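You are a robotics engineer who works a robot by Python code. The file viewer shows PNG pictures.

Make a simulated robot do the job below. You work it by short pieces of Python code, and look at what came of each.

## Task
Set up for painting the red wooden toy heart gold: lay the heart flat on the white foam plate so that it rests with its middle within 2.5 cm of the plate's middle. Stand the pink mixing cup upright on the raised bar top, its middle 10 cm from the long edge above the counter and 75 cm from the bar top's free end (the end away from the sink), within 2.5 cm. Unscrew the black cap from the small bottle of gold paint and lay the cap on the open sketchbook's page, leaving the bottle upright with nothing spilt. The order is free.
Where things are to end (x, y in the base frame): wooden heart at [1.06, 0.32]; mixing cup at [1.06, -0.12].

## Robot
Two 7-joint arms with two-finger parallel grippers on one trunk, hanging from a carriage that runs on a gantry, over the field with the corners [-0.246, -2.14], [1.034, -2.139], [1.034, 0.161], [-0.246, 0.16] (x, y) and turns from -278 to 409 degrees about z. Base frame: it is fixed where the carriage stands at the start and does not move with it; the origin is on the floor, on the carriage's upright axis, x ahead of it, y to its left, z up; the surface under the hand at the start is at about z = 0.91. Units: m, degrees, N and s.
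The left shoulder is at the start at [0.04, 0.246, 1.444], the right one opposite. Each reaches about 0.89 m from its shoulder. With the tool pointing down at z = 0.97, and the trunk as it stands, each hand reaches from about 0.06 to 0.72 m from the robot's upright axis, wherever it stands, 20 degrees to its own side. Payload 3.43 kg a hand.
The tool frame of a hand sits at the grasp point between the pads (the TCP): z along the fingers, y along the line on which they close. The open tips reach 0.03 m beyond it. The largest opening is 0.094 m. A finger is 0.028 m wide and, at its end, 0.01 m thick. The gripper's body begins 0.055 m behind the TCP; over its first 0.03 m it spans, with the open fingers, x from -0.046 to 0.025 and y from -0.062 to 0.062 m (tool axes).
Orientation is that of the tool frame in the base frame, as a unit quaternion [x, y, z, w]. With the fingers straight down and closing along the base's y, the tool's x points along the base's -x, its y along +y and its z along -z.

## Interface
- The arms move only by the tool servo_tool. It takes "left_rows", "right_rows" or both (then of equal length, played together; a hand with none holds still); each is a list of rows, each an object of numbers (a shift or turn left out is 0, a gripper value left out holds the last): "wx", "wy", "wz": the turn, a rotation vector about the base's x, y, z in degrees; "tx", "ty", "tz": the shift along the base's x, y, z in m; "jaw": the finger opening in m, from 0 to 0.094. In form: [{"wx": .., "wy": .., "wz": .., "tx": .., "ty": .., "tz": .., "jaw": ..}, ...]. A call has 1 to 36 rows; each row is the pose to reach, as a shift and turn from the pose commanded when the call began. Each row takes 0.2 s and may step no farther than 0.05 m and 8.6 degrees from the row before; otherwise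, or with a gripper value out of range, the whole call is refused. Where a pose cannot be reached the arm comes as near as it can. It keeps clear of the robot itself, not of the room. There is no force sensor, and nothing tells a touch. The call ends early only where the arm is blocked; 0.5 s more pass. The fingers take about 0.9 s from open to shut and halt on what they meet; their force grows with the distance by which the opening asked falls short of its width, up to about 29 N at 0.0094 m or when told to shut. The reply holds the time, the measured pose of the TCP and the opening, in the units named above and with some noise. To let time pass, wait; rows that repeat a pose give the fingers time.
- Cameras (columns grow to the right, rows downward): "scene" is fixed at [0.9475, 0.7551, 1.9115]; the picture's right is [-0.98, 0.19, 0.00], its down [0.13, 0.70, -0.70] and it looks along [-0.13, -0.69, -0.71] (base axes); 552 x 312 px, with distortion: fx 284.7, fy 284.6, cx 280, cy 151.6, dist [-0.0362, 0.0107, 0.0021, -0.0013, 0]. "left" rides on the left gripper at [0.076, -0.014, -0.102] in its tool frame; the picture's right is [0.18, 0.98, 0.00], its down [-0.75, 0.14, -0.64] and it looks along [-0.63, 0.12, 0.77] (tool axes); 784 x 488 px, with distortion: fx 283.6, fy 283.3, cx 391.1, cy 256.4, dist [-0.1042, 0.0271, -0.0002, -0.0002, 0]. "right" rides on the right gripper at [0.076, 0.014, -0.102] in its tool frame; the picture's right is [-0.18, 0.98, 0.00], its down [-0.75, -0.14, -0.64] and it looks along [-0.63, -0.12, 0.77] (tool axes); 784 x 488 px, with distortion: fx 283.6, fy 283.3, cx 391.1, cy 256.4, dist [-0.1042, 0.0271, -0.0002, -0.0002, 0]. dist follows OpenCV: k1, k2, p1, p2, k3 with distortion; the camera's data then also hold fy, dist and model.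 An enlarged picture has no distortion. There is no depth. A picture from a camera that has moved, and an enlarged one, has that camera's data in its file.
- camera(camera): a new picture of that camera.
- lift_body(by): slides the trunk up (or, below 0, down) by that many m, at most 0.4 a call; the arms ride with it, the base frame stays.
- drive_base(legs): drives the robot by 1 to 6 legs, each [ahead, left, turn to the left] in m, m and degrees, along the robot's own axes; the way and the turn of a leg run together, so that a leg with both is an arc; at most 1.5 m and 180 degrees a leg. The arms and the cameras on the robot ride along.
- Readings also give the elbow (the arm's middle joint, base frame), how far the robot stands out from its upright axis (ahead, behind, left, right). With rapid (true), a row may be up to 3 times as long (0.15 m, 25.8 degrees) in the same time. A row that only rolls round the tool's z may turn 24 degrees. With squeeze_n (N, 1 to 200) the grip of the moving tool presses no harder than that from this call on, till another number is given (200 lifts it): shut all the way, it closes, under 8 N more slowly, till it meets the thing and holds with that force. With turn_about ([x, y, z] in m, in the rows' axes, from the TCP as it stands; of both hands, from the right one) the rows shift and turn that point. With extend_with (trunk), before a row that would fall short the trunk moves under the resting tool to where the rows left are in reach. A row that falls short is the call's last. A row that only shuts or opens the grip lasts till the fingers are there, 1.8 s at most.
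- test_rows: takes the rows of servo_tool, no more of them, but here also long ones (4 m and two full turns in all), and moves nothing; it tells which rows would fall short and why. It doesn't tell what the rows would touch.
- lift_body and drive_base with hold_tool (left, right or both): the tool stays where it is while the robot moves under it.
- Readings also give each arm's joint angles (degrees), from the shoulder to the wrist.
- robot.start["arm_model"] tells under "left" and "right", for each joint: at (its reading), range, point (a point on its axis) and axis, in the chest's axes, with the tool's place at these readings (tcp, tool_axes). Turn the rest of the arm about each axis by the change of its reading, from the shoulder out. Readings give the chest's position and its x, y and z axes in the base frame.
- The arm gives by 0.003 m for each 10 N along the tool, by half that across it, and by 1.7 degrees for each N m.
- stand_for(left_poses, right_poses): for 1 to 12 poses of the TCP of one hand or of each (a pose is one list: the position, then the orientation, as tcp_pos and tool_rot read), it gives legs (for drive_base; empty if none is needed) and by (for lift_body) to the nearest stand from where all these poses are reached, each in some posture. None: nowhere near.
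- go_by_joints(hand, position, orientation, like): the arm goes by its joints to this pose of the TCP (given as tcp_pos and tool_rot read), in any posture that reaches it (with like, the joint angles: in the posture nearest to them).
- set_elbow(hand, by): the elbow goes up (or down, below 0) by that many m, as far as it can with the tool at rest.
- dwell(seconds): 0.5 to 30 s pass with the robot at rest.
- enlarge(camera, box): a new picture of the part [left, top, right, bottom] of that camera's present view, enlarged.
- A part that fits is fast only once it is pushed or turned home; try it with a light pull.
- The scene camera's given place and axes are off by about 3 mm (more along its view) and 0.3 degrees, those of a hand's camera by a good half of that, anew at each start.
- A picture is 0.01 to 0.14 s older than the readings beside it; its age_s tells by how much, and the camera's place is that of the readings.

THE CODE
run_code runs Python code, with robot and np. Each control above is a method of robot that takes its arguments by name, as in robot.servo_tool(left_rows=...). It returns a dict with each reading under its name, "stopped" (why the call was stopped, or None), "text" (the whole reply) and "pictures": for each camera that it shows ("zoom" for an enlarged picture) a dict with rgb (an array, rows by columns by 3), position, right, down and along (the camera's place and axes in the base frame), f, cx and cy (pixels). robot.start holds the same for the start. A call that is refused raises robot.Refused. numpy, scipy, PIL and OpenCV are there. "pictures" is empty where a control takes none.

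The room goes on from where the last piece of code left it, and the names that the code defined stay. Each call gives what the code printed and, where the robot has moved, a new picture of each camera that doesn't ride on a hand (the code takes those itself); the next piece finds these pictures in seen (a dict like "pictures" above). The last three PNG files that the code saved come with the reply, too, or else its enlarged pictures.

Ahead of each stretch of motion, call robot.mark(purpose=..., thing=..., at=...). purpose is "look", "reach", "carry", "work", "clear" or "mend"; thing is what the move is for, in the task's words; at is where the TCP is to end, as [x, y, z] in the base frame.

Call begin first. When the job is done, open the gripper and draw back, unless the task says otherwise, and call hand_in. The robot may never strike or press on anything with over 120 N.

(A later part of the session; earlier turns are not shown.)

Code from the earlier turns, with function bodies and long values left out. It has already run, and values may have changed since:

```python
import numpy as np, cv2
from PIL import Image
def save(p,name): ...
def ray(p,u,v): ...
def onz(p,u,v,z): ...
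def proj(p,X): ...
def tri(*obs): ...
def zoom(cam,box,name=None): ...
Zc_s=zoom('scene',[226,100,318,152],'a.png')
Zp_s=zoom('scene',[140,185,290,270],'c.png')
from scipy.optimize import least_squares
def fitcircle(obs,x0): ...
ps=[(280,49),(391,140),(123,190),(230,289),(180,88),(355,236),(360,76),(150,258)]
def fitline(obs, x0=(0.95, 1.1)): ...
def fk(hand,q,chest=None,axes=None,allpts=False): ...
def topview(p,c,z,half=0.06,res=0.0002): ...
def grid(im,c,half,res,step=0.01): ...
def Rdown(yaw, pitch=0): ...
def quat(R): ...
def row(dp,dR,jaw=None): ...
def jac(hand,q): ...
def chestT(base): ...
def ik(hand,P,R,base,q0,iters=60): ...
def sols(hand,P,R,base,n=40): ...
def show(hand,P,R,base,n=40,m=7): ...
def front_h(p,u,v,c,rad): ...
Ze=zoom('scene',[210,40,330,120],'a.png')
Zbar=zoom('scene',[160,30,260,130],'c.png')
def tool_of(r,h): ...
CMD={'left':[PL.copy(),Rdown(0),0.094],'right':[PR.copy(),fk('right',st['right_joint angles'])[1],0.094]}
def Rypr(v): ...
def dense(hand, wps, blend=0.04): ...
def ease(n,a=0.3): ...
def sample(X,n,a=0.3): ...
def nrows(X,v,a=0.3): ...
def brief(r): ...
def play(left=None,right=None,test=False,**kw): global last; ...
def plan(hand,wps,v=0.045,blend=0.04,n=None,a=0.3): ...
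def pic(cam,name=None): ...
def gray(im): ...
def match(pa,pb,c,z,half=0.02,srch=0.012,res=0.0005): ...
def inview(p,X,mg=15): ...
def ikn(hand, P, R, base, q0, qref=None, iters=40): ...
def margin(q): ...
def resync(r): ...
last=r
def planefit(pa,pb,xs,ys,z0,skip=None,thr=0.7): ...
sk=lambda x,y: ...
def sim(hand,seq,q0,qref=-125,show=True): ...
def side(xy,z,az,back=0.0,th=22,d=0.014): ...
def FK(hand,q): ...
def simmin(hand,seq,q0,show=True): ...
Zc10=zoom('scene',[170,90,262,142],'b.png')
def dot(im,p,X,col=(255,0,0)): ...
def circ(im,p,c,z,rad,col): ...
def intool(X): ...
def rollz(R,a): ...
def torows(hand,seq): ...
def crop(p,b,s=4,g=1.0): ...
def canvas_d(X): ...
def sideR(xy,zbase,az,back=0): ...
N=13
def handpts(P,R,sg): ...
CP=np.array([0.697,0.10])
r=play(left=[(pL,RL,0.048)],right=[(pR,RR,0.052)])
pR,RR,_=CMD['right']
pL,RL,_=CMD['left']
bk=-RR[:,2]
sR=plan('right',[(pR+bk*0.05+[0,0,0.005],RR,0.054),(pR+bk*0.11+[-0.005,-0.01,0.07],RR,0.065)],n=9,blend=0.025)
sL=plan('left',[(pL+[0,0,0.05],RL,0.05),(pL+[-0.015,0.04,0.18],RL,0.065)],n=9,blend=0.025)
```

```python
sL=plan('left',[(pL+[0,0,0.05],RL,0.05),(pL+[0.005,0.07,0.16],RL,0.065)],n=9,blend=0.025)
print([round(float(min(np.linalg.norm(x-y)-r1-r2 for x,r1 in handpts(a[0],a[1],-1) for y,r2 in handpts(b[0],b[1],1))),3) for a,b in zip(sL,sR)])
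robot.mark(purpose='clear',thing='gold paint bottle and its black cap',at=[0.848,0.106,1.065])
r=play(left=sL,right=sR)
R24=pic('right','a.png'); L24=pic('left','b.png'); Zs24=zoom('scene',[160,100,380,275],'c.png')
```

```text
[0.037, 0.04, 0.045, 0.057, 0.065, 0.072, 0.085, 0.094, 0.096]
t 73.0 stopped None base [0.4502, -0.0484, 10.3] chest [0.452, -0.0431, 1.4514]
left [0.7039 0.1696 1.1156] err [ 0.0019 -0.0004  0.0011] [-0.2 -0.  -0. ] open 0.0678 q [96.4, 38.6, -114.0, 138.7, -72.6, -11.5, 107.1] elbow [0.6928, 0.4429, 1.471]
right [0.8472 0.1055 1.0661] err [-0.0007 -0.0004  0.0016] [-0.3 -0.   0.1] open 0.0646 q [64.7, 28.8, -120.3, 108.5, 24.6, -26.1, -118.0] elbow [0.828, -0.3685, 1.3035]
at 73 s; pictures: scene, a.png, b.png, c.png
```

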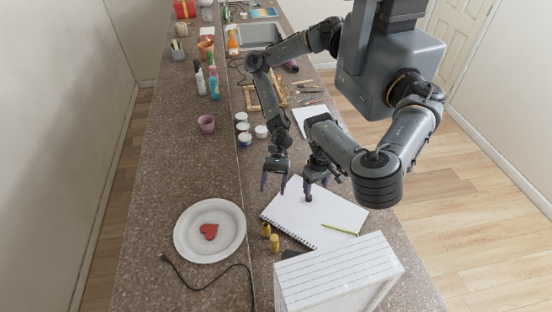

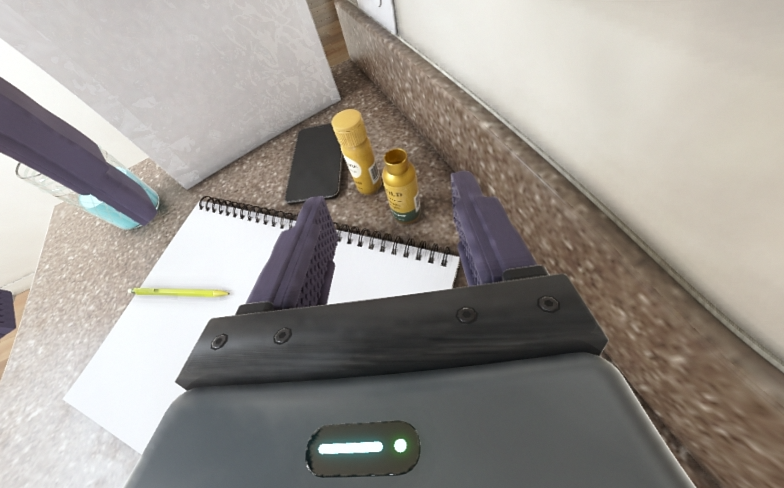

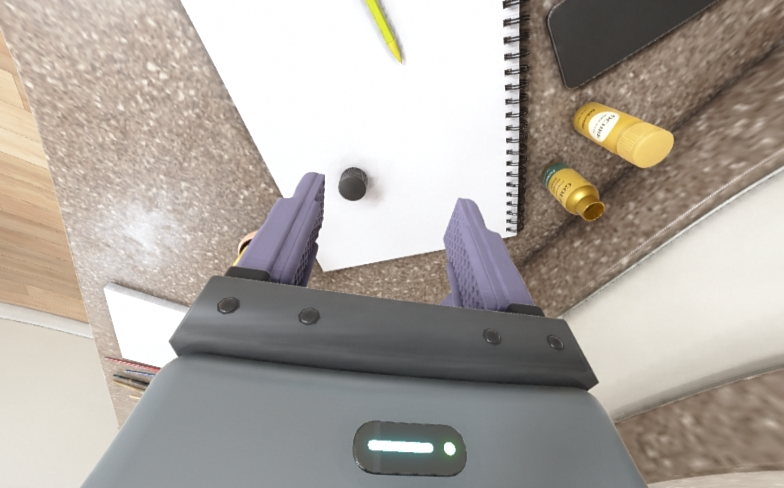

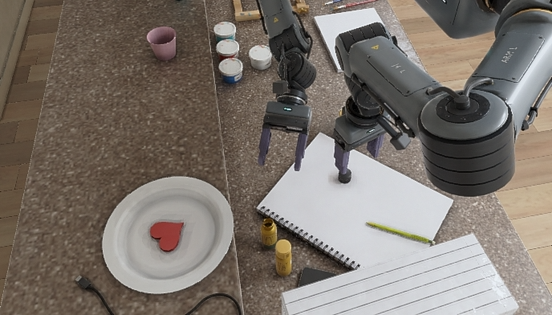

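```python
Zf=zoom('scene',[140,185,290,270]); a=np.asarray(Zf['rgb']).astype(int)
m=(a[...,0]>a[...,1]*1.7)&(a[...,0]>a[...,2]*1.7)&(a[...,0]>90); vs,us=np.nonzero(m)
hc=onz(Zf,us.mean(),vs.mean(),1.1875); pc=np.mean([onz(Zf,u,v,1.1963) for u,v in ps],0)
X=np.array([onz(Zf,u,v,1.1963) for u,v in ps]); pc=least_squares(lambda q:np.hypot(X[:,0]-q[0],X[:,1]-q[1])-q[2],[1.06,.32,.1]).x
print('heart',hc.round(4),'plate',pc.round(4),'off',np.hypot(*(hc[:2]-pc[:2])).round(4))
Zcf=zoom('scene',[170,90,262,142]); print('cup',onz(Zcf,218,180,1.2328).round(4))
print('bottle mouth',tri((R24,396,157),(L24,593,211)),'ochre',tri((R24,347,120),(L24,652,149)))
Sf=pic('scene'); Ze2=zoom('scene',[210,40,330,120]); Zbar2=zoom('scene',[160,30,260,130]); Zcs2=zoom('scene',[226,100,318,152])
def u8(p): return np.asarray(p['rgb']).astype(np.uint8)
Image.fromarray(np.vstack([np.hstack([u8(Zp_s),u8(Zf)]),np.hstack([u8(Zc10),u8(Zcf)])])).save('a.png')
Image.fromarray(np.vstack([np.hstack([u8(Ze),u8(Ze2)]),np.hstack([u8(Zbar),u8(Zbar2)]),np.hstack([u8(Zc_s),u8(Zcs2)])])).save('b.png')
Zfl=zoom('left',[300,60,700,280],'c.png')
```

```text
heart [1.0673 0.3236 1.1875] plate [1.0624 0.3223 0.1006] off 0.0051
cup [ 1.0627 -0.1195  1.2328]
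bottle mouth (array([0.89622395, 0.22200267, 0.99705302]), [0.0011, 0.0011]) ochre (array([0.87622578, 0.284633  , 1.00796696]), [0.0009, 0.0009])
at 73 s; pictures: a.png, b.png, c.png
```

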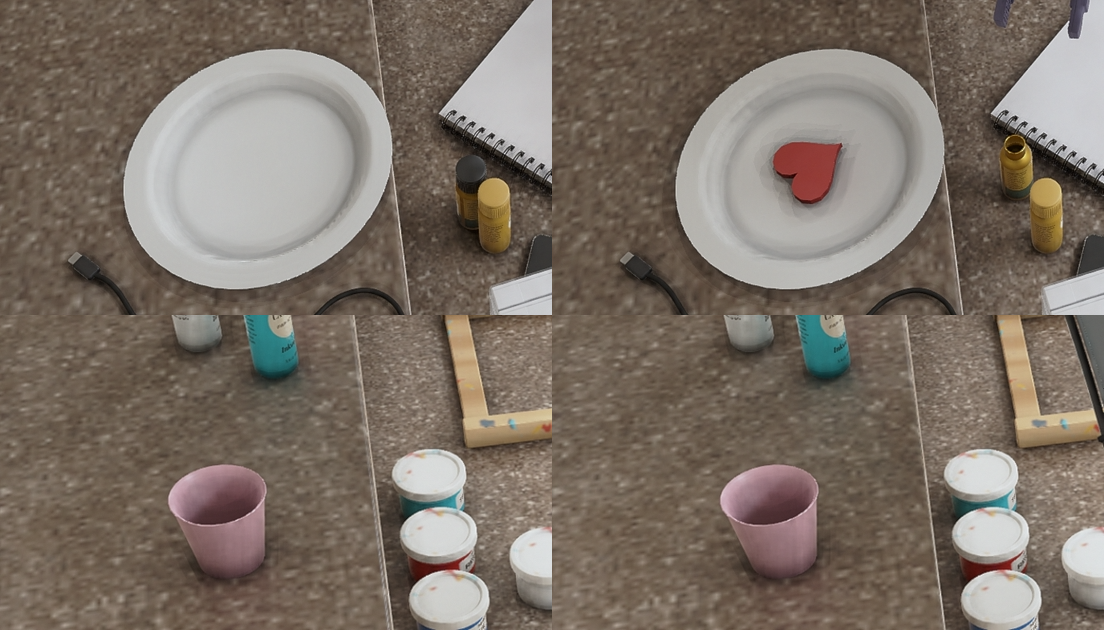

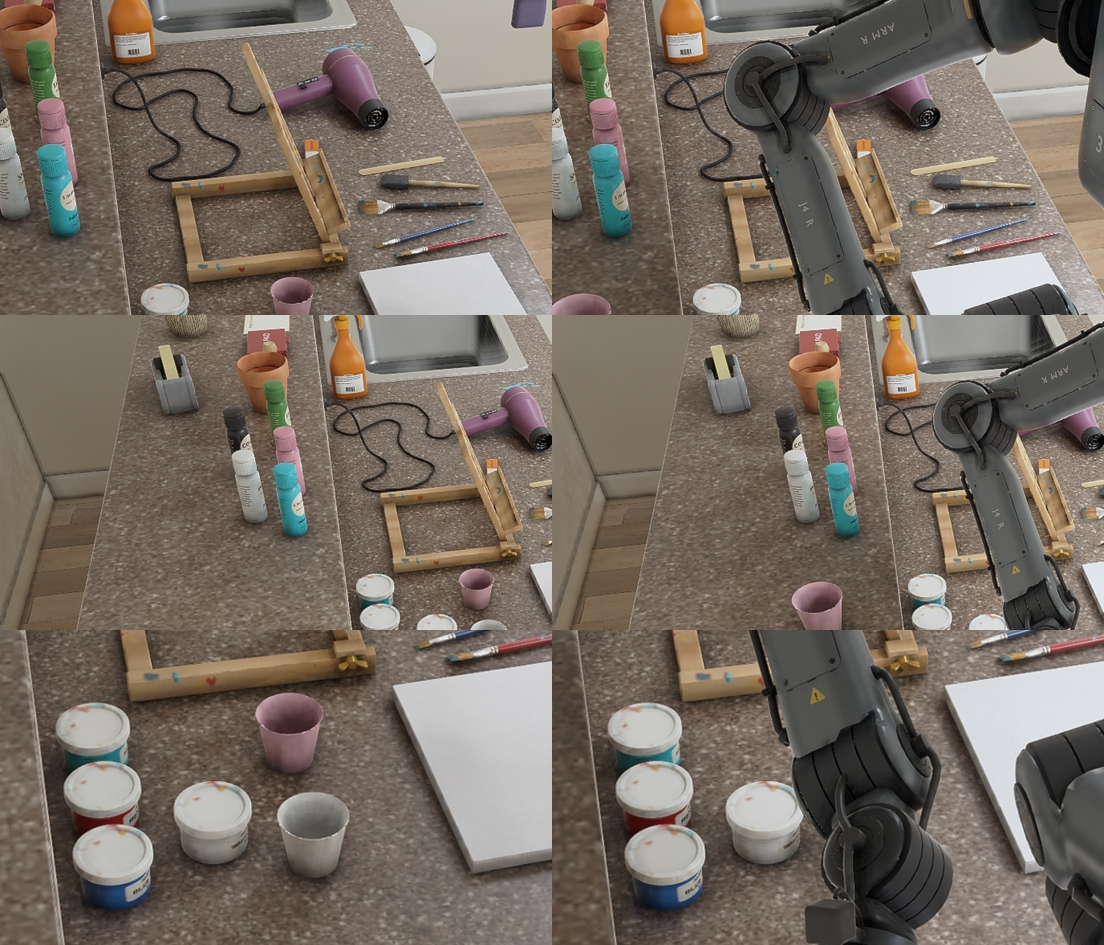

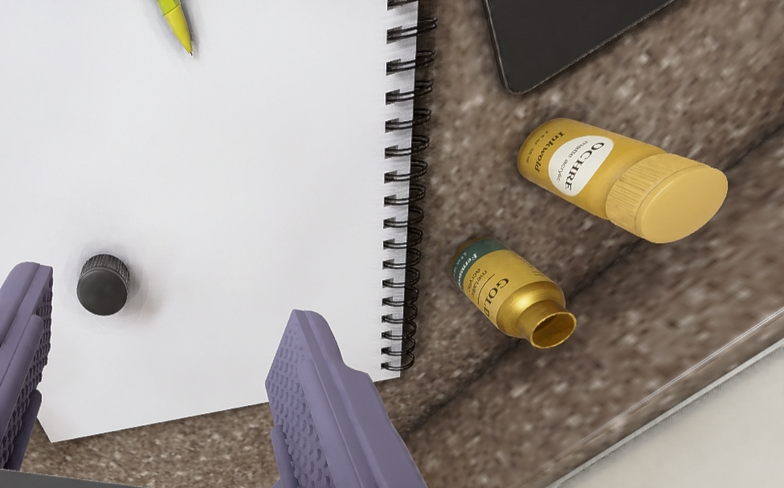

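Request:
hand_in()

```text
Handed in.
```

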